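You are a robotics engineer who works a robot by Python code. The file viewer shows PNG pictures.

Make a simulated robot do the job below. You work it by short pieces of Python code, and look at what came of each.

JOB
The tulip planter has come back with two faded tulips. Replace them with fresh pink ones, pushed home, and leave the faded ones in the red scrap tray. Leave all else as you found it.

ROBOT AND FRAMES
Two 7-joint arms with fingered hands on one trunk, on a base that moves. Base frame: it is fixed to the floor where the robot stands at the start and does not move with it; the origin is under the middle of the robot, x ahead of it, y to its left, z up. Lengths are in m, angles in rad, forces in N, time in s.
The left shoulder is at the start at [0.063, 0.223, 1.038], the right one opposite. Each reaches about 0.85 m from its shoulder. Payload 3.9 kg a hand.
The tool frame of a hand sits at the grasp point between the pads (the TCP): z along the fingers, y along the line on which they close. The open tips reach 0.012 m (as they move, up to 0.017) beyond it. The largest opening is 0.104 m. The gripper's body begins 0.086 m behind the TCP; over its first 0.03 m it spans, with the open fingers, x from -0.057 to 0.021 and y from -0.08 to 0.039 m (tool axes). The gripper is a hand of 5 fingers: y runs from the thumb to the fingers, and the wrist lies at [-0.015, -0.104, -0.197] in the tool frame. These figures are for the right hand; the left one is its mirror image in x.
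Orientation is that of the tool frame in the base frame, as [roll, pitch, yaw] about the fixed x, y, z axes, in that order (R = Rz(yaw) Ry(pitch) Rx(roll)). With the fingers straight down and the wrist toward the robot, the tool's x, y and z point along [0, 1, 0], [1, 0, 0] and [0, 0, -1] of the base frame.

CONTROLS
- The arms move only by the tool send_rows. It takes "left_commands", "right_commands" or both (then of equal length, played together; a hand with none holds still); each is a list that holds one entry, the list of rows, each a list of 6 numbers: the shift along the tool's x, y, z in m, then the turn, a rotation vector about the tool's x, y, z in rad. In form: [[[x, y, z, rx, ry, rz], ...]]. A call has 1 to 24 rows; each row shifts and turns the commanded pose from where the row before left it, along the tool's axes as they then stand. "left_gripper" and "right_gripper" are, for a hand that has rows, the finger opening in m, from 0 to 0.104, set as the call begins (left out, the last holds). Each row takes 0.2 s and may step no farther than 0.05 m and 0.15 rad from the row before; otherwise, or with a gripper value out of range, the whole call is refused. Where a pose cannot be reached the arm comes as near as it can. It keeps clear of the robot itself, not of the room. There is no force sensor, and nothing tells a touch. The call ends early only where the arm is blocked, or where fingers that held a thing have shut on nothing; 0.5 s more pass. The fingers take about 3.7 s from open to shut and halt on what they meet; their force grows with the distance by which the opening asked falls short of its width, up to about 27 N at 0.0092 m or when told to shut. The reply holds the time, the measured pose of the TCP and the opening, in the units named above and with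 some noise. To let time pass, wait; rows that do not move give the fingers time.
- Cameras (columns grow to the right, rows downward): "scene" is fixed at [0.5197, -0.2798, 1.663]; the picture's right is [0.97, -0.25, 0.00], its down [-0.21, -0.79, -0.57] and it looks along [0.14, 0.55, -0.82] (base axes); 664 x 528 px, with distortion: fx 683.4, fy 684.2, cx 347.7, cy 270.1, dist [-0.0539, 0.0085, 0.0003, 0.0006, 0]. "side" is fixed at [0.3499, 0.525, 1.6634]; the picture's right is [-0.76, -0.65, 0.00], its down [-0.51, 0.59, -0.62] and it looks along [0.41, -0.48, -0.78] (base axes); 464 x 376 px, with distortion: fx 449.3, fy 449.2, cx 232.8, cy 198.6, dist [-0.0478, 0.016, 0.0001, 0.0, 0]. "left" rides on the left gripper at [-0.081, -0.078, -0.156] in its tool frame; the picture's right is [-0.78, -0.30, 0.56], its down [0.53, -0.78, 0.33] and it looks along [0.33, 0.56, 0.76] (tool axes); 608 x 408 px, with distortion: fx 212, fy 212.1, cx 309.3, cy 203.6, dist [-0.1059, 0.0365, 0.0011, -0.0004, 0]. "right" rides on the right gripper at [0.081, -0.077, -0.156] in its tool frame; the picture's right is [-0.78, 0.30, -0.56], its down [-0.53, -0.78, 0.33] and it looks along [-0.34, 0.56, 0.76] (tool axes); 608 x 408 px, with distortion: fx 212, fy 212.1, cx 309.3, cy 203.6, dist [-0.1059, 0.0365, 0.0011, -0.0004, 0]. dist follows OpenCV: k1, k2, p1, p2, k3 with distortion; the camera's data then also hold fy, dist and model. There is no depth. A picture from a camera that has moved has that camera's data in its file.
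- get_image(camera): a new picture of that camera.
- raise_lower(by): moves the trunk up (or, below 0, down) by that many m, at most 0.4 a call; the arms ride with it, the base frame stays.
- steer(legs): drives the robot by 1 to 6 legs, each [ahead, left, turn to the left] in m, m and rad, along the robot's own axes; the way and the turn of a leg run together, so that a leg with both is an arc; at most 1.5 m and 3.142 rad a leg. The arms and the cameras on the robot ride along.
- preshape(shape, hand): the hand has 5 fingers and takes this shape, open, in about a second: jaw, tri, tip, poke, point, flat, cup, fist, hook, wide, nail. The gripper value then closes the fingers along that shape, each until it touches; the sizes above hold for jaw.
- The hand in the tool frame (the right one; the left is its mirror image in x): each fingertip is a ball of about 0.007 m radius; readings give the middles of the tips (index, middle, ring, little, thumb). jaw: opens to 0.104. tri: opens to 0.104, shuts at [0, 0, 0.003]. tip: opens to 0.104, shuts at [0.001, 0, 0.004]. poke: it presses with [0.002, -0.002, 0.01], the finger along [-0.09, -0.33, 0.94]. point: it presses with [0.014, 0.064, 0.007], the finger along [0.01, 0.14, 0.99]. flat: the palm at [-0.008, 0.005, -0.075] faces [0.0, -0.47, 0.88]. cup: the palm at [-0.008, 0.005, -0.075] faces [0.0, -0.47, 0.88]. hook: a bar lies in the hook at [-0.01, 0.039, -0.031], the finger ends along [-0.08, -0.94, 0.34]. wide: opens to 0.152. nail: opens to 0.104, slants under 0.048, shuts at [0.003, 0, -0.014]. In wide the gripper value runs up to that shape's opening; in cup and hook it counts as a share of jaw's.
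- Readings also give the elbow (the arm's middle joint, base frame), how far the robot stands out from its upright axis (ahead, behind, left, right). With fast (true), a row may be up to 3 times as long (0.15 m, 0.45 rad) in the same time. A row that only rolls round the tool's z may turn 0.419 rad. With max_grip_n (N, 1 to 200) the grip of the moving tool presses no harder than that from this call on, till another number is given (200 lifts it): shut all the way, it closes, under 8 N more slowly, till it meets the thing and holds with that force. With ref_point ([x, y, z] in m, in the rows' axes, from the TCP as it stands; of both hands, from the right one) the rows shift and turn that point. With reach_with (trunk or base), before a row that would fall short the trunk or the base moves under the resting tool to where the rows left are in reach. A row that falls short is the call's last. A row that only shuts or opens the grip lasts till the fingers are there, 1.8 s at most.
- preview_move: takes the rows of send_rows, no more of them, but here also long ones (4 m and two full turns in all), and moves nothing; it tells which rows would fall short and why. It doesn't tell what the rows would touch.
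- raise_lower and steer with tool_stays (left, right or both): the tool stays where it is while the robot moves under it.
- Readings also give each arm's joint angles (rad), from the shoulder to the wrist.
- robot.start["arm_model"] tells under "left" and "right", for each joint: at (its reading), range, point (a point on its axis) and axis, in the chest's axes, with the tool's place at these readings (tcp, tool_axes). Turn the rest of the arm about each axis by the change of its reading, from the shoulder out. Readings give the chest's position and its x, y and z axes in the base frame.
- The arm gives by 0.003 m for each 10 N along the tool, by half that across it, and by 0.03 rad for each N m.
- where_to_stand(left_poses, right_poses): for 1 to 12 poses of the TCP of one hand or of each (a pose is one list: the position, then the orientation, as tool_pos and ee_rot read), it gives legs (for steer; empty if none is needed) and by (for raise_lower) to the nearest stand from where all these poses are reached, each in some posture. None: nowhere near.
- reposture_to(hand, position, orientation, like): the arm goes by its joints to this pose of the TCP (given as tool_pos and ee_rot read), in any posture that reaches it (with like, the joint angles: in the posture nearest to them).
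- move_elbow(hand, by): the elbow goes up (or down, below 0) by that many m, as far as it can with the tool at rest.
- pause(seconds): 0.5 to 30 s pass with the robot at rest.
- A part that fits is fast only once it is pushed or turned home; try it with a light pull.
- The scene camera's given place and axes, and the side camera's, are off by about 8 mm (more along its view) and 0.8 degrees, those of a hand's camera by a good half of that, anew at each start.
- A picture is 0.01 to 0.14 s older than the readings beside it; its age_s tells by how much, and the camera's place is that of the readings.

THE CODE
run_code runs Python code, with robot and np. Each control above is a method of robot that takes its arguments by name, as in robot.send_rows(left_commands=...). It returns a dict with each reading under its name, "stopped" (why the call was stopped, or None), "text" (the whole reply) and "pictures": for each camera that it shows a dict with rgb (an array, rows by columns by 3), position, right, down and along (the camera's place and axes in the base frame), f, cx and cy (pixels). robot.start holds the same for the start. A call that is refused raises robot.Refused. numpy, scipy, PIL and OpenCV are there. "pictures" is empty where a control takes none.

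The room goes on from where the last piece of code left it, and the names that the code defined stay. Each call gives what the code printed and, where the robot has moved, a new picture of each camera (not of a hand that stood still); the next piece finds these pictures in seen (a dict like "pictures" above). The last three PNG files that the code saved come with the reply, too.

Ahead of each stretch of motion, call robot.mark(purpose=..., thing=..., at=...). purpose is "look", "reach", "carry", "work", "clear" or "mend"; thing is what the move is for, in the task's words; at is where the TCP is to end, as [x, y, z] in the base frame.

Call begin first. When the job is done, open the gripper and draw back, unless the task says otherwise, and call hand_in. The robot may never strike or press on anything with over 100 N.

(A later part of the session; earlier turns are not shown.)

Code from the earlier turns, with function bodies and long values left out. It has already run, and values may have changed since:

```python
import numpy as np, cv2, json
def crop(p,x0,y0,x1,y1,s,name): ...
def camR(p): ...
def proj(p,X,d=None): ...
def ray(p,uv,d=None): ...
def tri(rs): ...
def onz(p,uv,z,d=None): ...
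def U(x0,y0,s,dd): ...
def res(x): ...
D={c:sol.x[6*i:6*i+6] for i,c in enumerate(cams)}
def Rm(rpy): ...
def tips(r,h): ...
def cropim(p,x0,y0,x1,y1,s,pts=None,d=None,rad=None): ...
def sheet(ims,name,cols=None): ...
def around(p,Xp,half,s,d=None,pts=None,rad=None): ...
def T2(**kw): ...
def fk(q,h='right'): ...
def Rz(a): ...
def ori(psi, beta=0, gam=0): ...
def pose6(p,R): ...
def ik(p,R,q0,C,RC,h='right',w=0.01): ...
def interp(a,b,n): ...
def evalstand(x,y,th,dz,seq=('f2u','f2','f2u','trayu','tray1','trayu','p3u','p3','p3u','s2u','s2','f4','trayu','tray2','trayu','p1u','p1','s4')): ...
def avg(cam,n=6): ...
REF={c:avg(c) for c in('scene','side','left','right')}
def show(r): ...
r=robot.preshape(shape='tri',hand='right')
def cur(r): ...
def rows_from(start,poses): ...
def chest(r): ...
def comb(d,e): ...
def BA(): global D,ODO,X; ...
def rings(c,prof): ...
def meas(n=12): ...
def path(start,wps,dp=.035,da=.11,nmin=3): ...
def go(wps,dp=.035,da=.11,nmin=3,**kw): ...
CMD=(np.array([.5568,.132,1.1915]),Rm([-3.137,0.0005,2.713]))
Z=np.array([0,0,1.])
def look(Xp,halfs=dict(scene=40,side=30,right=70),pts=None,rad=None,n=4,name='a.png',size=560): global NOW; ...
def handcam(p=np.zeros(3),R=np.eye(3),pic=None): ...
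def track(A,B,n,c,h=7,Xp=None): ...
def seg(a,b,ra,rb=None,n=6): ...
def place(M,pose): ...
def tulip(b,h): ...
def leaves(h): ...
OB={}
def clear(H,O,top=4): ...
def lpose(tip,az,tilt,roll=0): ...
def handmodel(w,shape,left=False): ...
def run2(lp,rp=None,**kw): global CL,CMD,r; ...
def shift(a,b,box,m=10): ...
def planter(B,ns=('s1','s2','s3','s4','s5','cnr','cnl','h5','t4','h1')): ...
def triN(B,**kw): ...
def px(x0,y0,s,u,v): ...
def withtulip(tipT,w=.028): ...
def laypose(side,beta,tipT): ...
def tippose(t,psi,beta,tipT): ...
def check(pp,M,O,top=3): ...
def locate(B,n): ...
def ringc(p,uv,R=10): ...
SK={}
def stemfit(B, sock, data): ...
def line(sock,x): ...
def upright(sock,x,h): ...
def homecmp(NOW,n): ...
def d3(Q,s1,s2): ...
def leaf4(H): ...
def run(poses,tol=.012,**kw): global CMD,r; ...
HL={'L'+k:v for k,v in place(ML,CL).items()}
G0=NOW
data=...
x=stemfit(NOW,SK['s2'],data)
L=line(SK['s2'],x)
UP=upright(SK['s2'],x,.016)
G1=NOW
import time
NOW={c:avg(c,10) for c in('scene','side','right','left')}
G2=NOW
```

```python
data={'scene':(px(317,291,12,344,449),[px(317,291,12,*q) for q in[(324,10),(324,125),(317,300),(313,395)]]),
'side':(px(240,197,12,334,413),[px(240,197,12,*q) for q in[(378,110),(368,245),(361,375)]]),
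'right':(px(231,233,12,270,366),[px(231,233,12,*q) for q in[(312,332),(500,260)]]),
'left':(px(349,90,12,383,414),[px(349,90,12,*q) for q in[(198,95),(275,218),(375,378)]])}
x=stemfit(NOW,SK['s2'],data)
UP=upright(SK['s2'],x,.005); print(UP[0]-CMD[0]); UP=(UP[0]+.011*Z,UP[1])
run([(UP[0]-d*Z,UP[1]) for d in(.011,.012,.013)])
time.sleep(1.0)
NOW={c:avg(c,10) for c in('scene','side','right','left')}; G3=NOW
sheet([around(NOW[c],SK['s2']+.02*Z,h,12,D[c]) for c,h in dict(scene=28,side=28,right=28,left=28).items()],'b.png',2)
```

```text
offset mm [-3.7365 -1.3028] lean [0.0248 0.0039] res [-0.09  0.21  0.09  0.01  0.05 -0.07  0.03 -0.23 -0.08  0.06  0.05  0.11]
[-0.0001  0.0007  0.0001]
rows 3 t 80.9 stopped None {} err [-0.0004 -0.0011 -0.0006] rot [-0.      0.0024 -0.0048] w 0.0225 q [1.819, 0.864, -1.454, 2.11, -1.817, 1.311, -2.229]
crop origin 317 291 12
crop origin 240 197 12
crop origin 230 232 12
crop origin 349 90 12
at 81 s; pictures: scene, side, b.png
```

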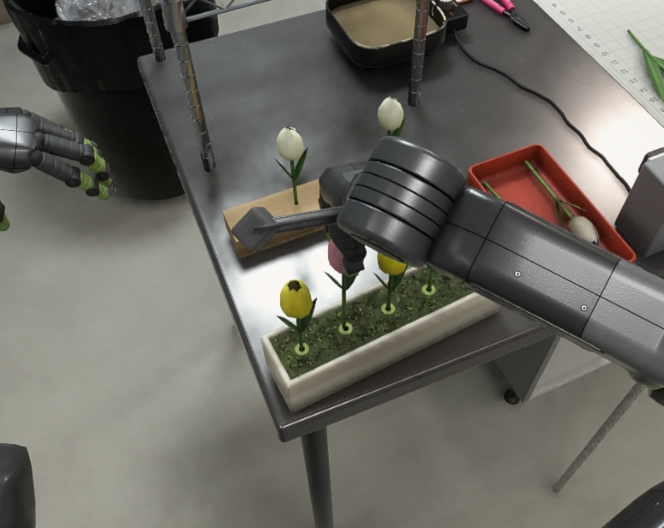

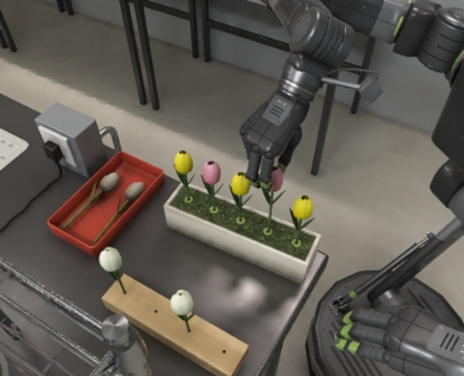

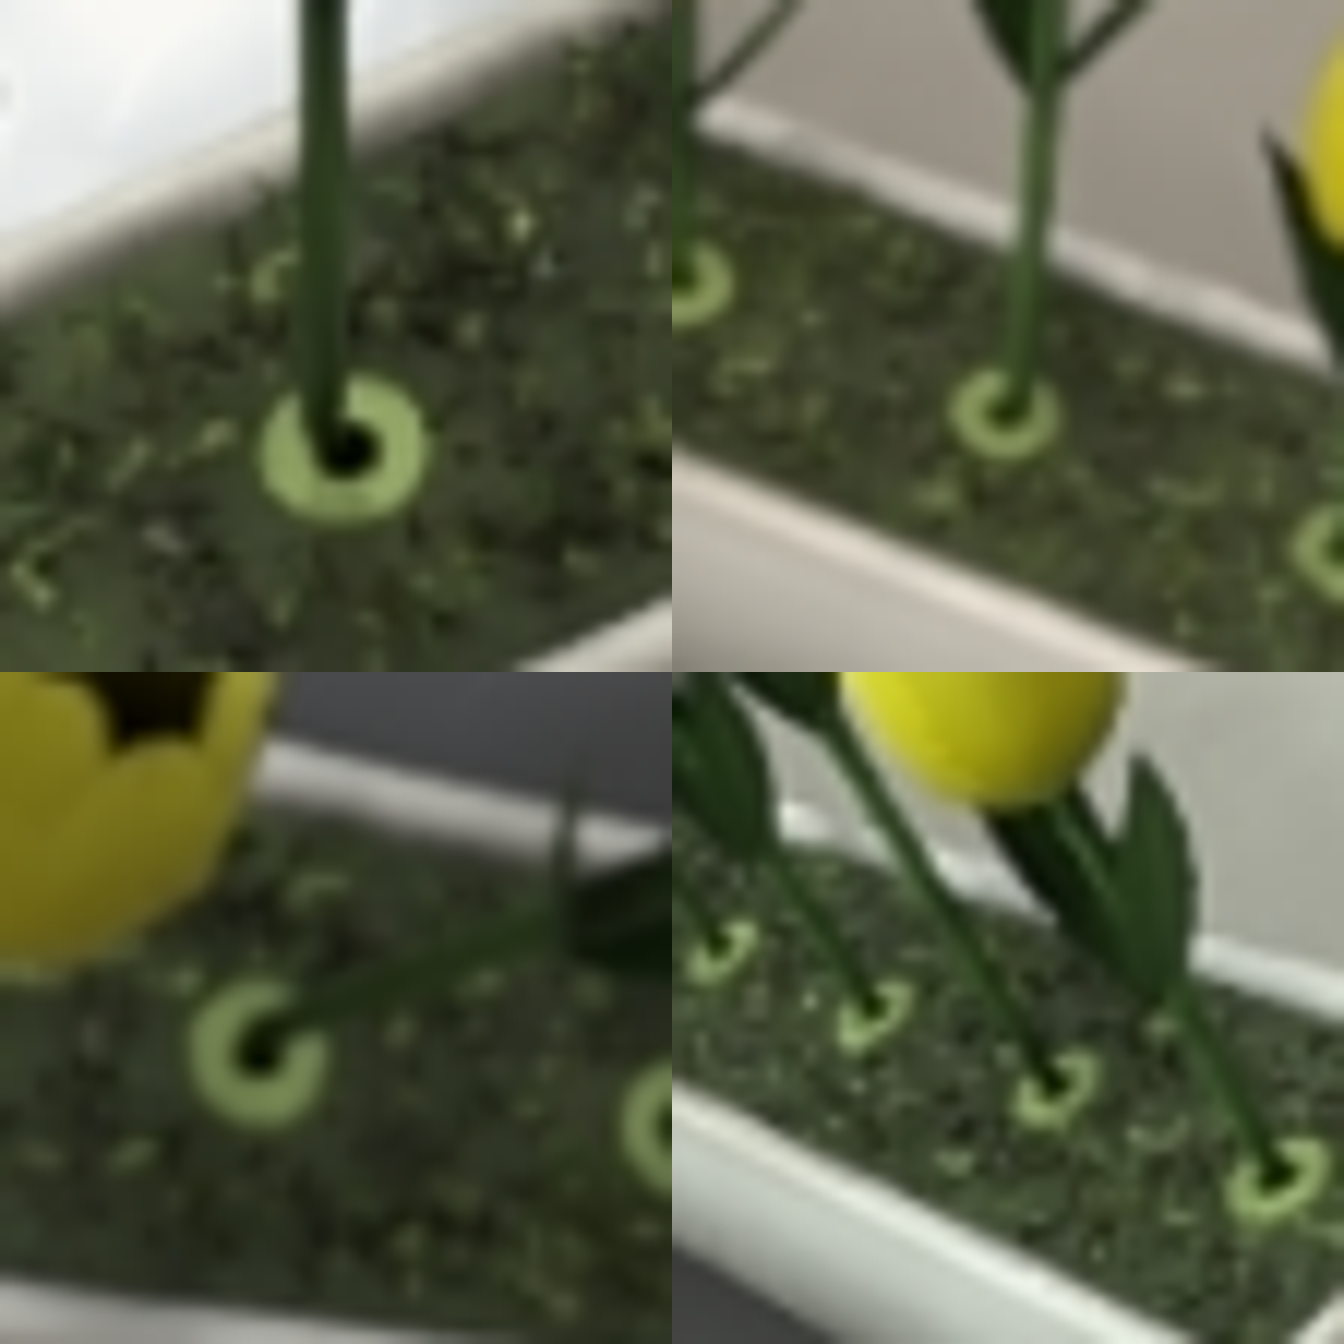

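```python
data={'scene':(px(317,291,12,344,449),[px(317,291,12,*q) for q in[(324,10),(324,125),(323,300),(322,395)]]),
'side':(px(240,197,12,334,413),[px(240,197,12,*q) for q in[(371,120),(359,240),(347,375)]]),
'right':(px(230,232,12,258,381),[px(230,232,12,*q) for q in[(305,346),(500,275)]]),
'left':(px(349,90,12,383,414),[px(349,90,12,*q) for q in[(188,95),(263,218),(365,382)]])}
x=stemfit(NOW,SK['s2'],data)
dxy=np.r_[-x[:2],0]; UP=(UP[0]+dxy,UP[1])
run([(UP[0]-d*Z,UP[1]) for d in(.013,.0145,.017,.020,.023)])
NOW={c:avg(c,8) for c in('scene','side','right','left')}; G4=NOW
print(shift(G3['right'],G4['right'],(316,224,336,244),3)); planter(NOW,('s1','s3','h1'))
sheet([around(NOW[c],SK['s2']+.02*Z,h,12,D[c]) for c,h in dict(scene=28,side=28,right=28,left=28).items()],'b.png',2)
```

```text
offset mm [-2.1805  0.4135] lean [ 0.0088 -0.0047] res [-0.08 -0.    0.02 -0.    0.02 -0.07 -0.05 -0.1   0.11 -0.02 -0.05  0.14]
rows 5 t 82.2 stopped None {} err [-0.0004 -0.0011  0.0003] rot [-0.      0.0024 -0.0048] w 0.0225 q [1.799, 0.876, -1.463, 2.121, -1.838, 1.295, -2.227]
(array([-0.19, -0.17]), 0.996)
   s1 [-1.3 -2.4 -0.1] 0.02 0.988 0.962
   s3 [-1.5 -1.6 -0. ] 0.09 0.986 0.966
crop origin 317 291 12
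crop origin 240 197 12
crop origin 231 231 12
crop origin 349 90 12
at 82 s; pictures: scene, right, side, b.png
```

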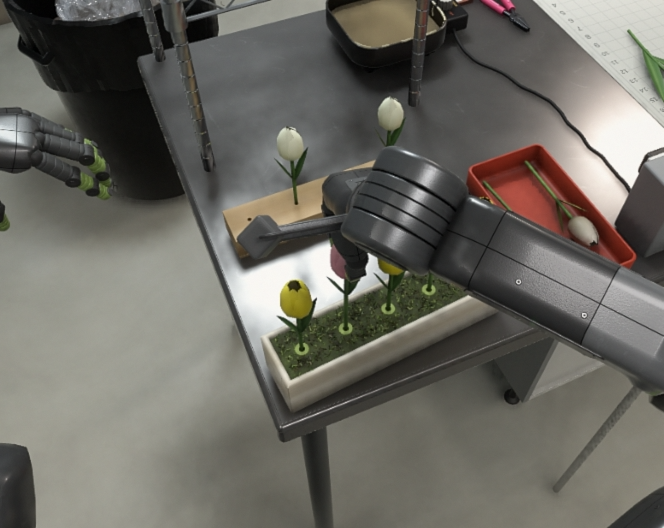

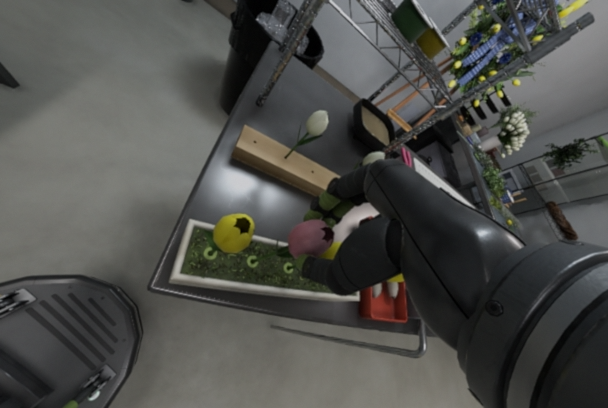

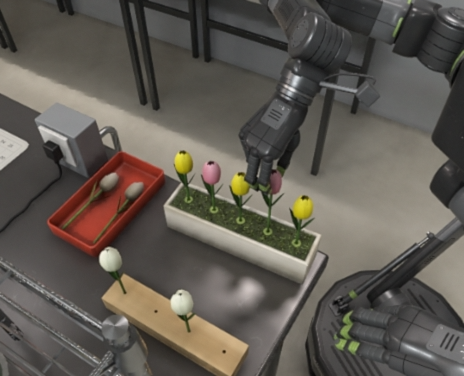

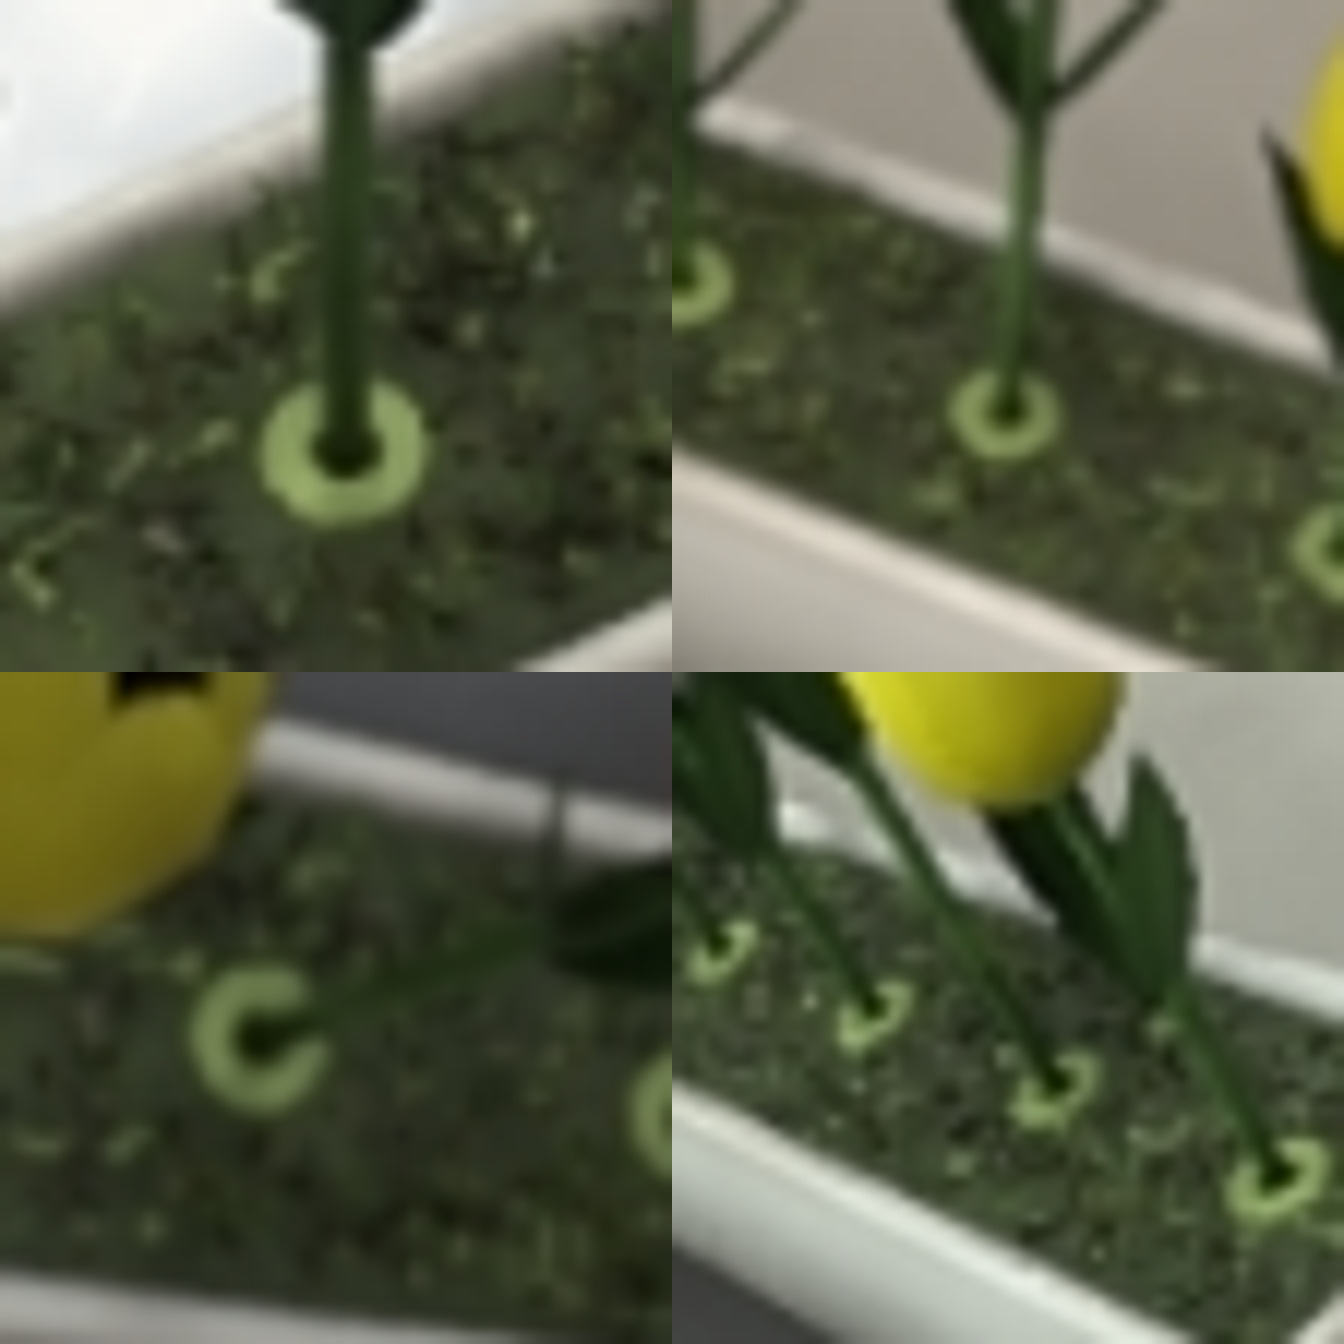

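```python
data={'scene':(px(317,291,12,344,449),[px(317,291,12,*q) for q in[(349,75),(348,125),(347,300),(345,395)]]),
'side':(px(240,197,12,334,413),[px(240,197,12,*q) for q in[(358,150),(350,238),(339,378)]]),
'right':(px(231,231,12,261,367),[px(231,231,12,*q) for q in[(315,349),(500,279)]]),
'left':(px(349,90,12,383,414),[px(349,90,12,*q) for q in[(208,125),(268,220),(367,382)]])}
x=stemfit(NOW,SK['s2'],data)
dxy=-np.r_[x[:2]+.14*x[2:],0]*.8+[0,-.0005,0]; print(dxy); assert np.linalg.norm(dxy)<.003
ds=(.028,.037,.046,.052,.056,.059,.062,.0635,.0635)
run([(UP[0]+dxy*min(1,(i+1)/3)-d*Z,UP[1]) for i,d in enumerate(ds)]); UP=(UP[0]+dxy,UP[1])
NOW={c:avg(c,8) for c in('scene','side','right')}; G5=NOW
print(shift(G4['right'],G5['right'],(316,224,336,244),5)); planter(NOW,('s1','s3','h1'))
homecmp(NOW,'s2')
```

```text
offset mm [-0.0602 -0.4756] lean [ 0.0102 -0.0003] res [-0.03 -0.06  0.04 -0.03  0.02 -0.04  0.01 -0.    0.1  -0.08  0.01  0.  ]
[-0.0011 -0.0001  0.    ]
rows 9 t 84.2 stopped None {} err [-0.0007 -0.0015  0.0061] rot [ 0.009   0.0031 -0.0038] w 0.0228 q [1.726, 0.887, -1.497, 2.155, -1.944, 1.248, -2.189]
(array([ 0.66, -0.66]), 0.992)
   s1 [-1.3 -2.3 -0.1] 0.01 0.987 0.964
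   s3 [-1.6 -1.6 -0. ] 0.09 0.985 0.966
at 84 s; pictures: scene, right, side, a.png, b.png
```

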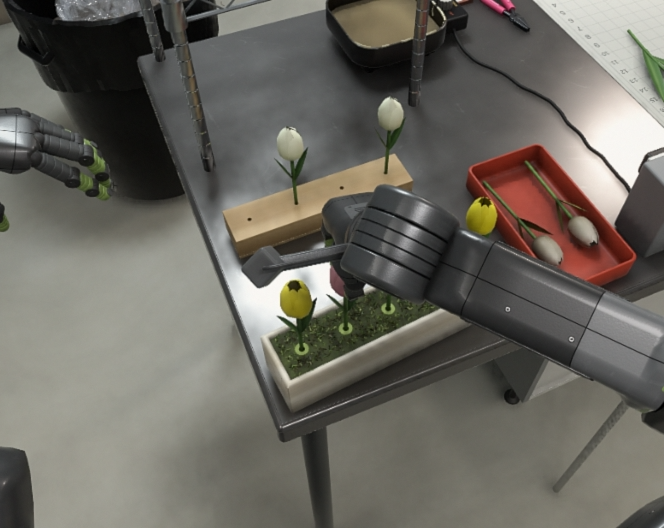

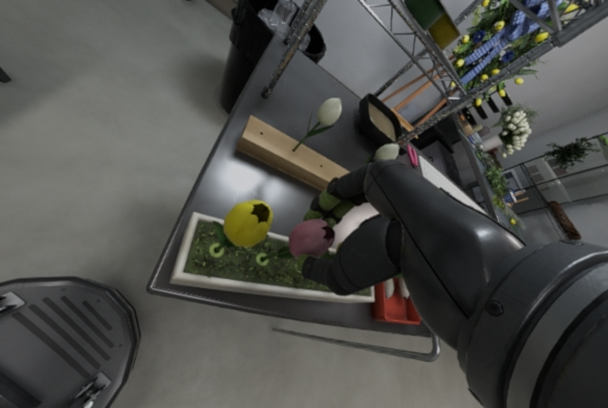

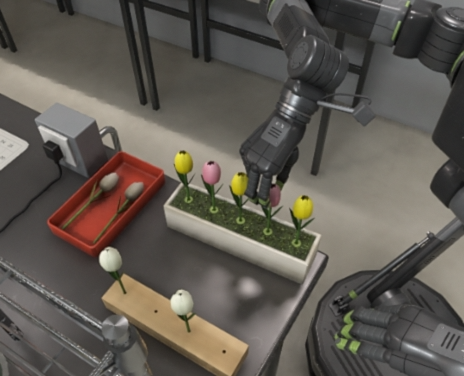

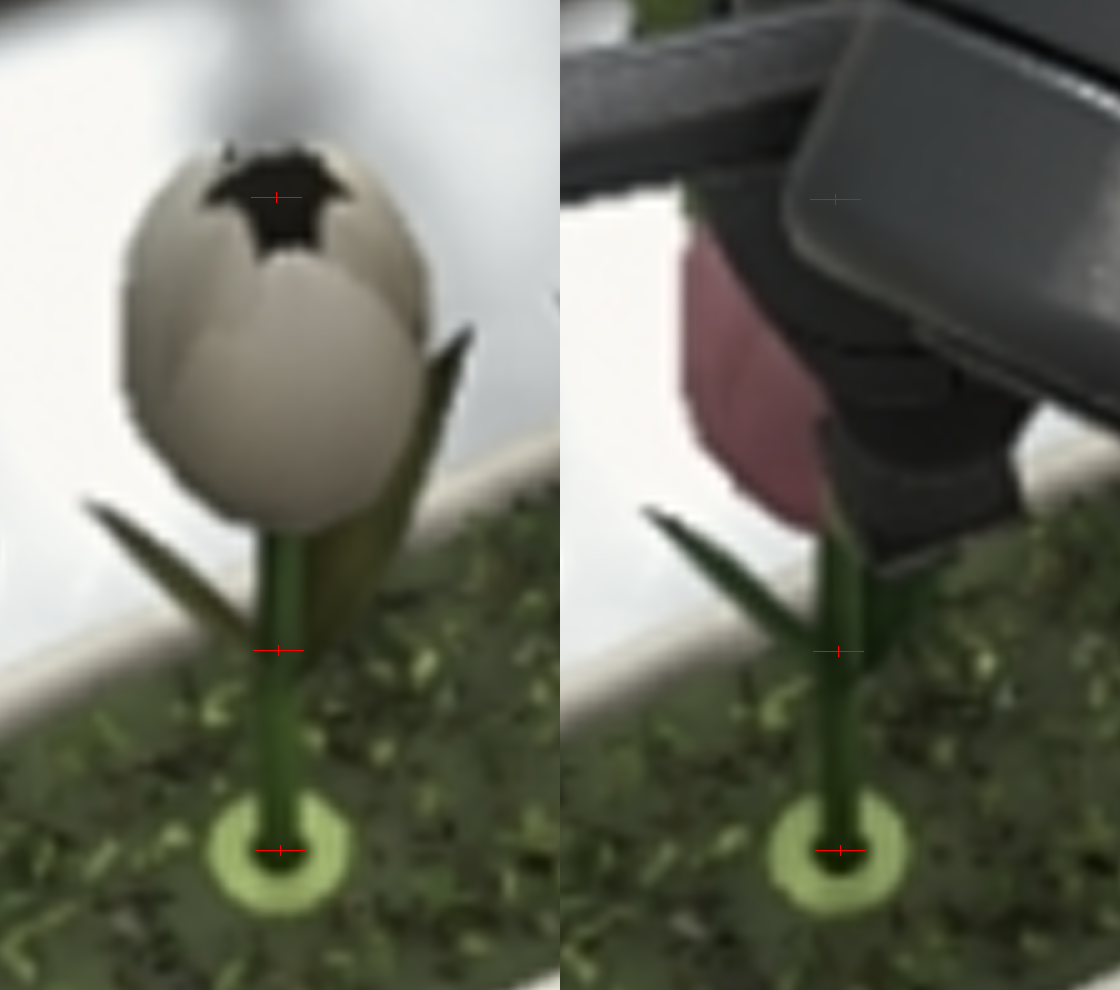

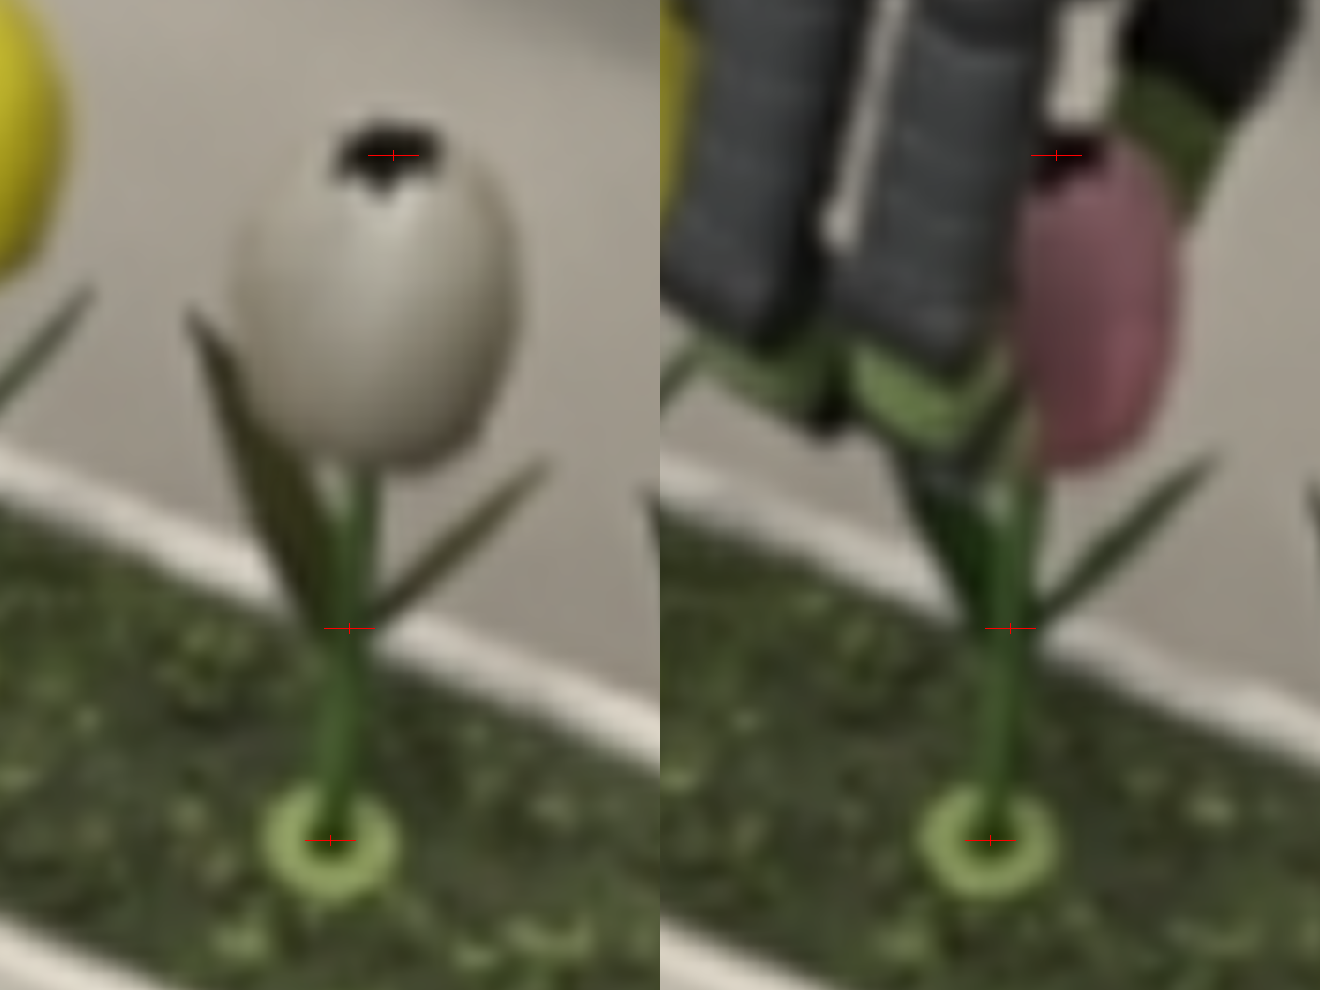

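```python
def leaf2(H):
    a,b=shift(G5['scene'],H['scene'],(322,291,335,302),3),shift(G5['side'],H['side'],(274,205,286,215),3); print('leaf',a,b,d3(SK['s2']+.065*Z,a[0],b[0]))
    print('bloom in hand',shift(G5['right'],H['right'],(316,224,336,244),6)); planter(H,('s1','s3','h5'))
robot.mark(purpose='work',thing='second fresh pink tulip, light pull',at=(UP[0]-.052*Z).tolist())
run([(UP[0]-d*Z,UP[1]) for d in(.061,.0585)])
G6={c:avg(c,6) for c in('scene','side','right')}; leaf2(G6)
run([(UP[0]-d*Z,UP[1]) for d in(.0583,.058,.0575,.057,.056,.0548,.0535,.052)],right_gripper=0.0,max_grip_n=1.3); print(r['right_fingertips'])
G7={c:avg(c,8) for c in('scene','side','right')}; leaf2(G7)
homecmp(G7,'s2')
sheet([cropim(H['right'],240,200,345,290,7) for H in(G5,G7)],'c.png',2)
```

```text
rows 2 t 84.8 stopped None {} err [-0.0007 -0.0015  0.0016] rot [ 0.0021  0.0054 -0.0008] w 0.0228 q [1.728, 0.885, -1.496, 2.152, -1.934, 1.251, -2.194]
leaf (array([ 0.06, -0.01]), 0.999) (array([-0.06, -0.  ]), 0.998) [ 0.0897  0.0346 -0.054 ]
bloom in hand (array([-0.19,  0.37]), 0.992)
   s1 [-1.3 -2.3 -0.1] 0.02 0.987 0.964
   s3 [-1.5 -1.6 -0. ] 0.07 0.986 0.965
   h5 [-1.8 -0.7  0.2] 0.07 0.986 0.992
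rows 8 t 86.9 stopped None {} err [-0.0004 -0.0018 -0.0005] rot [-0.001   0.0035 -0.0048] w 0.026 q [1.735, 0.883, -1.489, 2.152, -1.922, 1.262, -2.194]
[[0.008, 0.0209, 0.004], [-0.0087, 0.0191, 0.005], [-0.025, -0.0068, -0.058], [-0.0366, -0.008, -0.0649], [-0.0003, -0.0217, 0.0034]]
leaf (array([-0.2 ,  0.49]), 0.989) (array([ 0.38, -0.18]), 0.995) [-0.3686 -0.6574  0.1629]
bloom in hand (array([-2.57,  1.61]), 0.921)
   s1 [-1.5 -3.1 -0.1] 0.06 0.986 0.958
   s3 [-1.8 -2.  -0. ] 0.03 0.988 0.947
   h5 [-2.  -0.8  0.2] 0.22 0.957 0.991
at 87 s; pictures: scene, right, side, a.png, b.png, c.png
```

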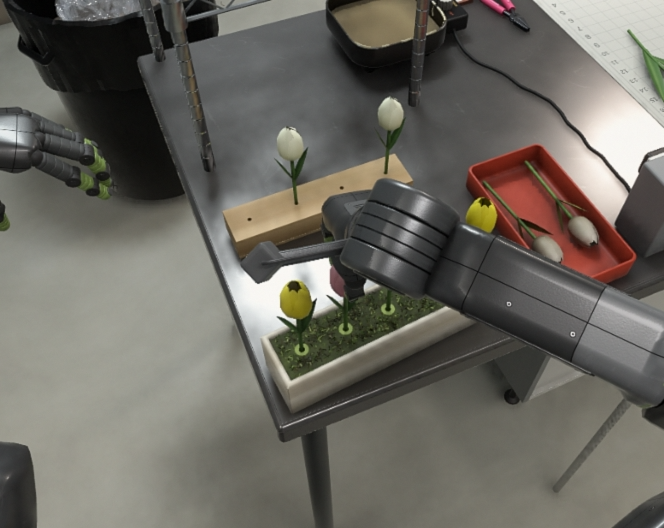

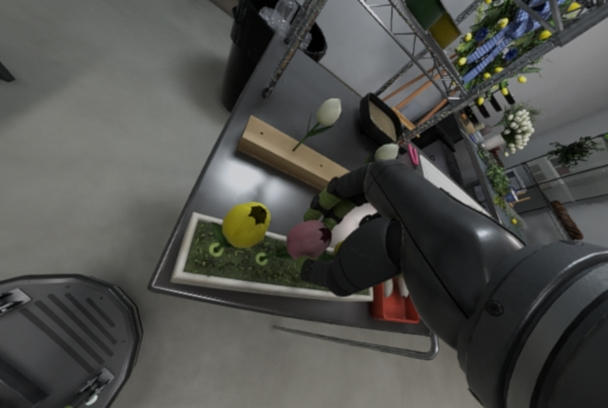

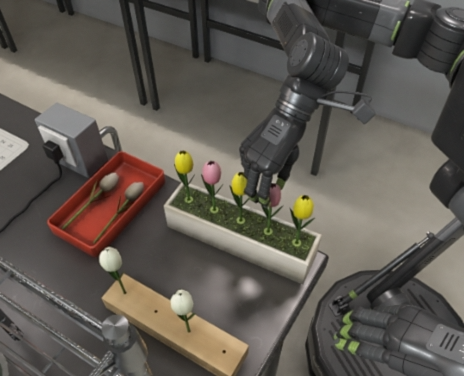

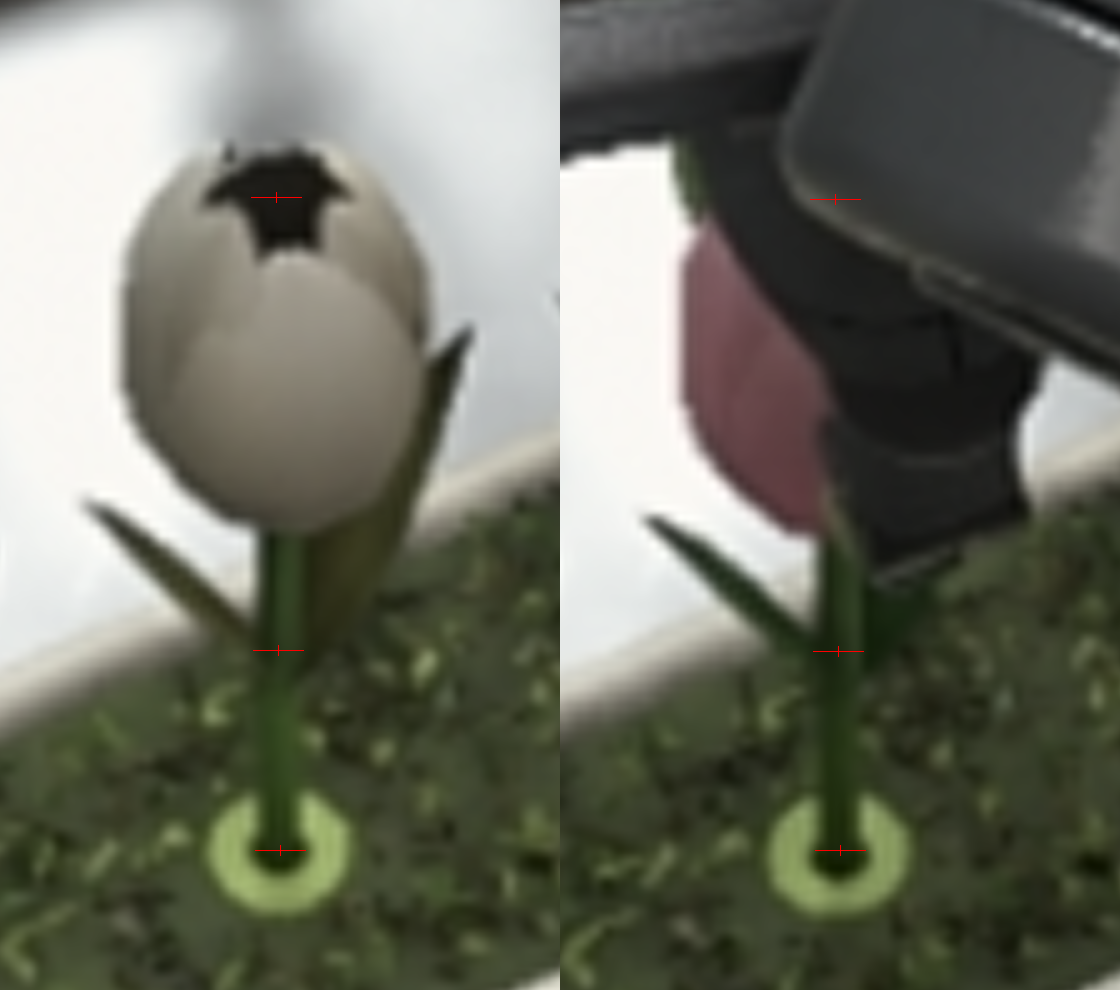

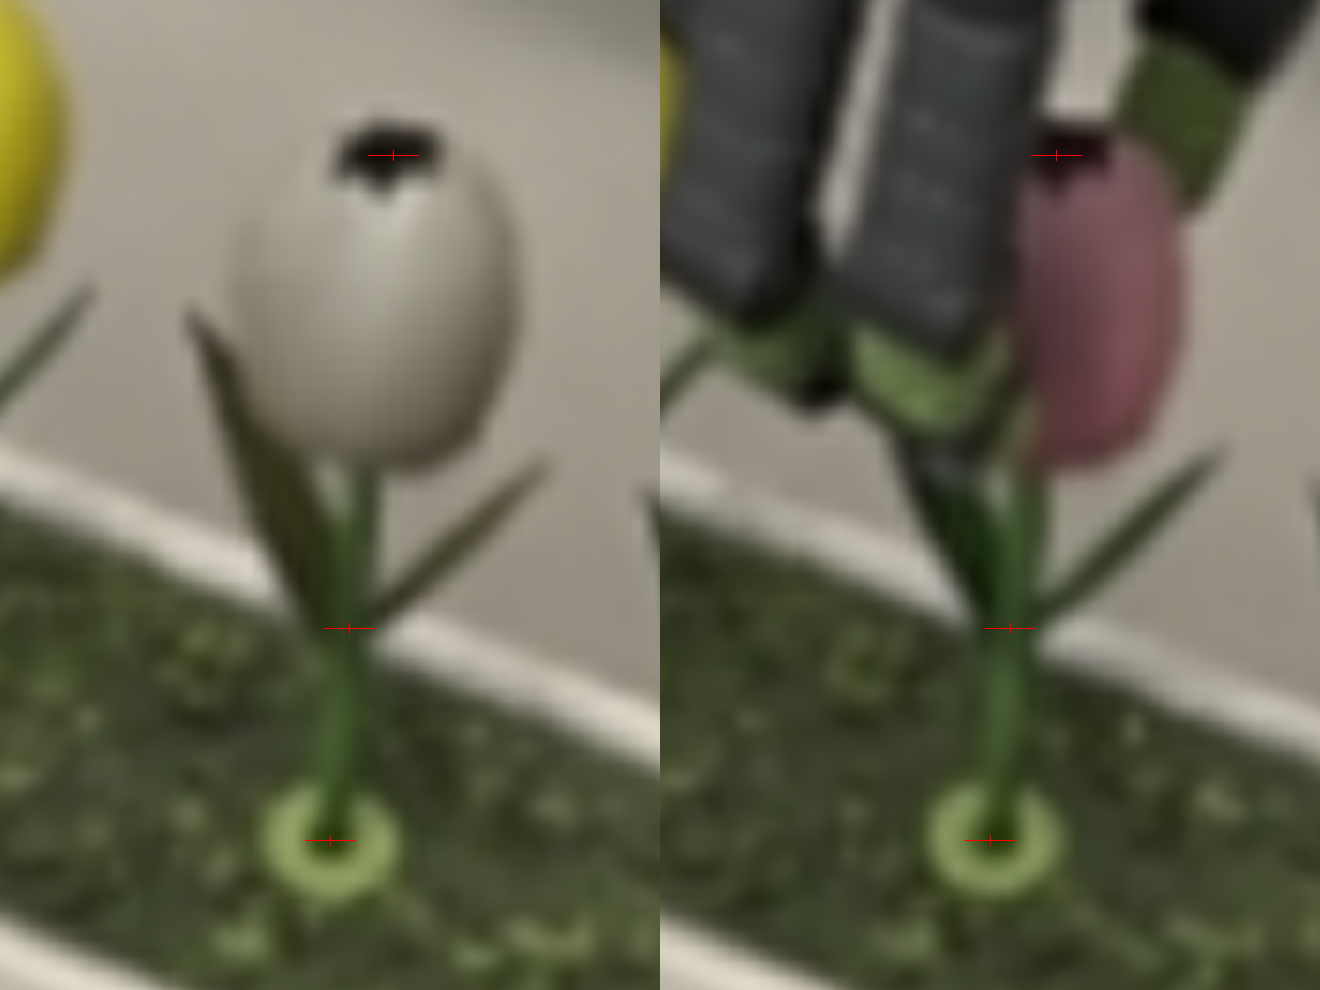

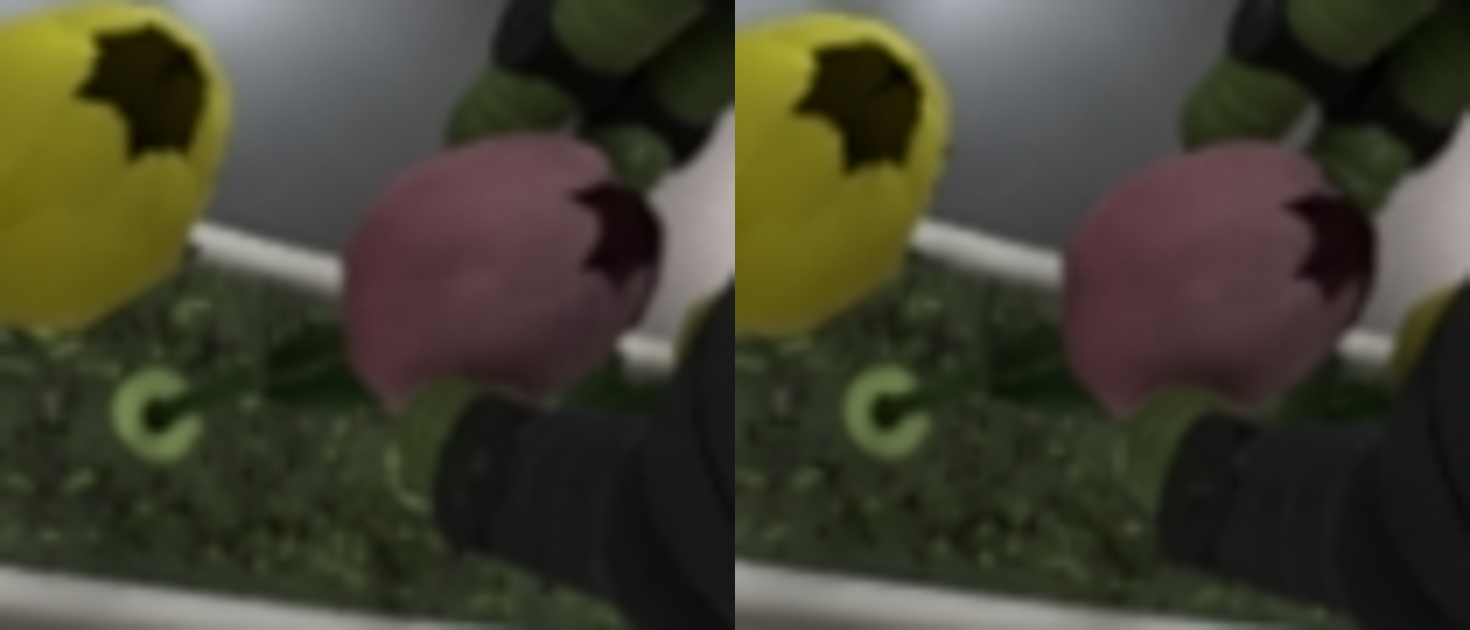

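```python
end=(np.array([.70,-.02,1.19]),ori(75))
OB['tul2']=tulip(SK['s2'],SK['s2']+.1085*Z)
st=(CMD[0]+.008*Z,CMD[1])
pp=path(st,[(st[0]+.055*Z,CMD[1]),(np.array([.645,.07,1.17]),ori(84)),end],dp=.035)
worst=check(pp,handmodel(.054,'tri'),{**OB,**HL},1)
pv=robot.preview_move(right_commands=[rows_from(CMD,pp)]); print(pv['text'])
assert worst>.004 and 'every row is in reach' in pv['text']
robot.mark(purpose='clear',thing='second fresh pink tulip',at=end[0].tolist())
run([(CMD[0]+.001*Z,CMD[1]),(CMD[0]+.003*Z,CMD[1]),st],right_gripper=.054)
assert r['right_grip_width']>.042
run(pp,right_gripper=.09)
FIN={c:avg(c,10) for c in('scene','side','left')}
planter(FIN,('s1','s2','s3','s4','s5','h1','h3','h5','t1','t2','t3','t4','t5','g2','g4','r2','r4','kfr'))
for c,box in(('scene',(463,142,485,195)),('scene',(545,275,600,306)),('side',(140,160,168,190)),('side',(35,102,100,140))): print(c,shift(REF[c],FIN[c],box,4))
for n in('s2','s4'): SK[n]=locate(FIN,n)+[0,0,.0008]
cropim(FIN['scene'],250,130,650,420,3).save('a.png'); cropim(FIN['left'],285,50,445,180,7).save('b.png'); cropim(FIN['side'],40,135,335,376,4).save('c.png')
```

```text
[0.623 0.11  1.092] [ 1.77  0.87 -1.47  2.13 -1.87  1.29 -2.22] 0.0 [(0.0127, 'thumb', 'tul2')]
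[0.623 0.11  1.115] [ 1.81  0.86 -1.44  2.1  -1.81  1.32 -2.24] 0.0 [(0.024, 'thumb', 'tul2')]
[0.625 0.107 1.145] [ 1.87  0.85 -1.41  2.07 -1.74  1.37 -2.27] 0.0 [(0.0471, 'index', 'tul2')]
[0.637 0.085 1.163] [ 1.91  0.9  -1.38  2.09 -1.67  1.43 -2.26] 0.0 [(0.0581, 'index', 'tul2')]
[0.651 0.06  1.174] [ 1.95  0.97 -1.36  2.13 -1.63  1.48 -2.25] 0.0 [(0.0731, 'index', 'tul2')]
[0.666 0.034 1.182] [ 1.98  1.04 -1.33  2.17 -1.59  1.52 -2.24] 0.0 [(0.0934, 'index', 'tul2')]
[0.682 0.009 1.188] [ 2.    1.13 -1.31  2.21 -1.55  1.56 -2.24] 0.0 [(0.1119, 'index', 'tul3')]
[ 0.694 -0.011  1.19 ] [ 2.02  1.19 -1.3   2.24 -1.53  1.58 -2.25] 0.0 [(0.1273, 'index', 'tul3')]
[ 0.7  -0.02  1.19] [ 2.03  1.23 -1.29  2.25 -1.52  1.59 -2.26] 0.0 [(0.1348, 'index', 'tul3')]
every row is in reach
right fingertips at the last pose, as now bent (base frame): [[0.696, 0.001, 1.185], [0.713, -0.007, 1.184], [0.722, -0.034, 1.247], [0.732, -0.039, 1.253], [0.694, -0.043, 1.186]]
rows 3 t 88.0 stopped None {} err [ 0.0003 -0.0018  0.0007] rot [-0.001   0.0035 -0.0048] w 0.0496 q [1.751, 0.881, -1.478, 2.142, -1.897, 1.272, -2.206]
rows 9 t 90.6 stopped None {} err [-0.0002 -0.0023 -0.0005] rot [ 0.0039 -0.0031  0.0012] w 0.0905 q [2.021, 1.236, -1.285, 2.258, -1.522, 1.593, -2.262]
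   s1 [-1.5 -3.1 -0. ] 0.01 0.986 0.956
   s2 [-1.7 -2.6  0.1] 0.02 0.985 0.983
   s3 [-1.8 -2.   0.1] 0.04 0.985 0.935
   s4 [-2.  -1.4  0.1] 0.16 0.983 0.976
   h1 [-1.6 -3.  -0. ] 0.05 0.976 0.991
   t1 [-1.7 -3.2  0.1] 0.14 0.993 0.993
   t2 [-1.5 -2.9 -0.1] 0.05 0.883 0.979
   t4 [-2.  -1.6  0.1] 0.06 0.982 0.967
   g2 [-0.1  0.1 -0.3] 0.06 0.986 0.998
   g4 [-0.2  0.  -0.2] 0.24 0.995 0.997
   r2 [ 0.2 -0.2  0.3] 0.16 0.998 0.989
   r4 [ 0.  -0.   0.1] 0.03 1.0 1.0
   kfr [-0.1  0.  -0.1] 0.11 1.0 0.995
scene (array([-0.07, -0.02]), 0.995)
scene (array([4., 4.]), 0)
side (array([0.24, 0.04]), 0.984)
side (array([0.  , 0.01]), 1.0)
at 91 s; pictures: scene, right, side, a.png, b.png, c.png
```

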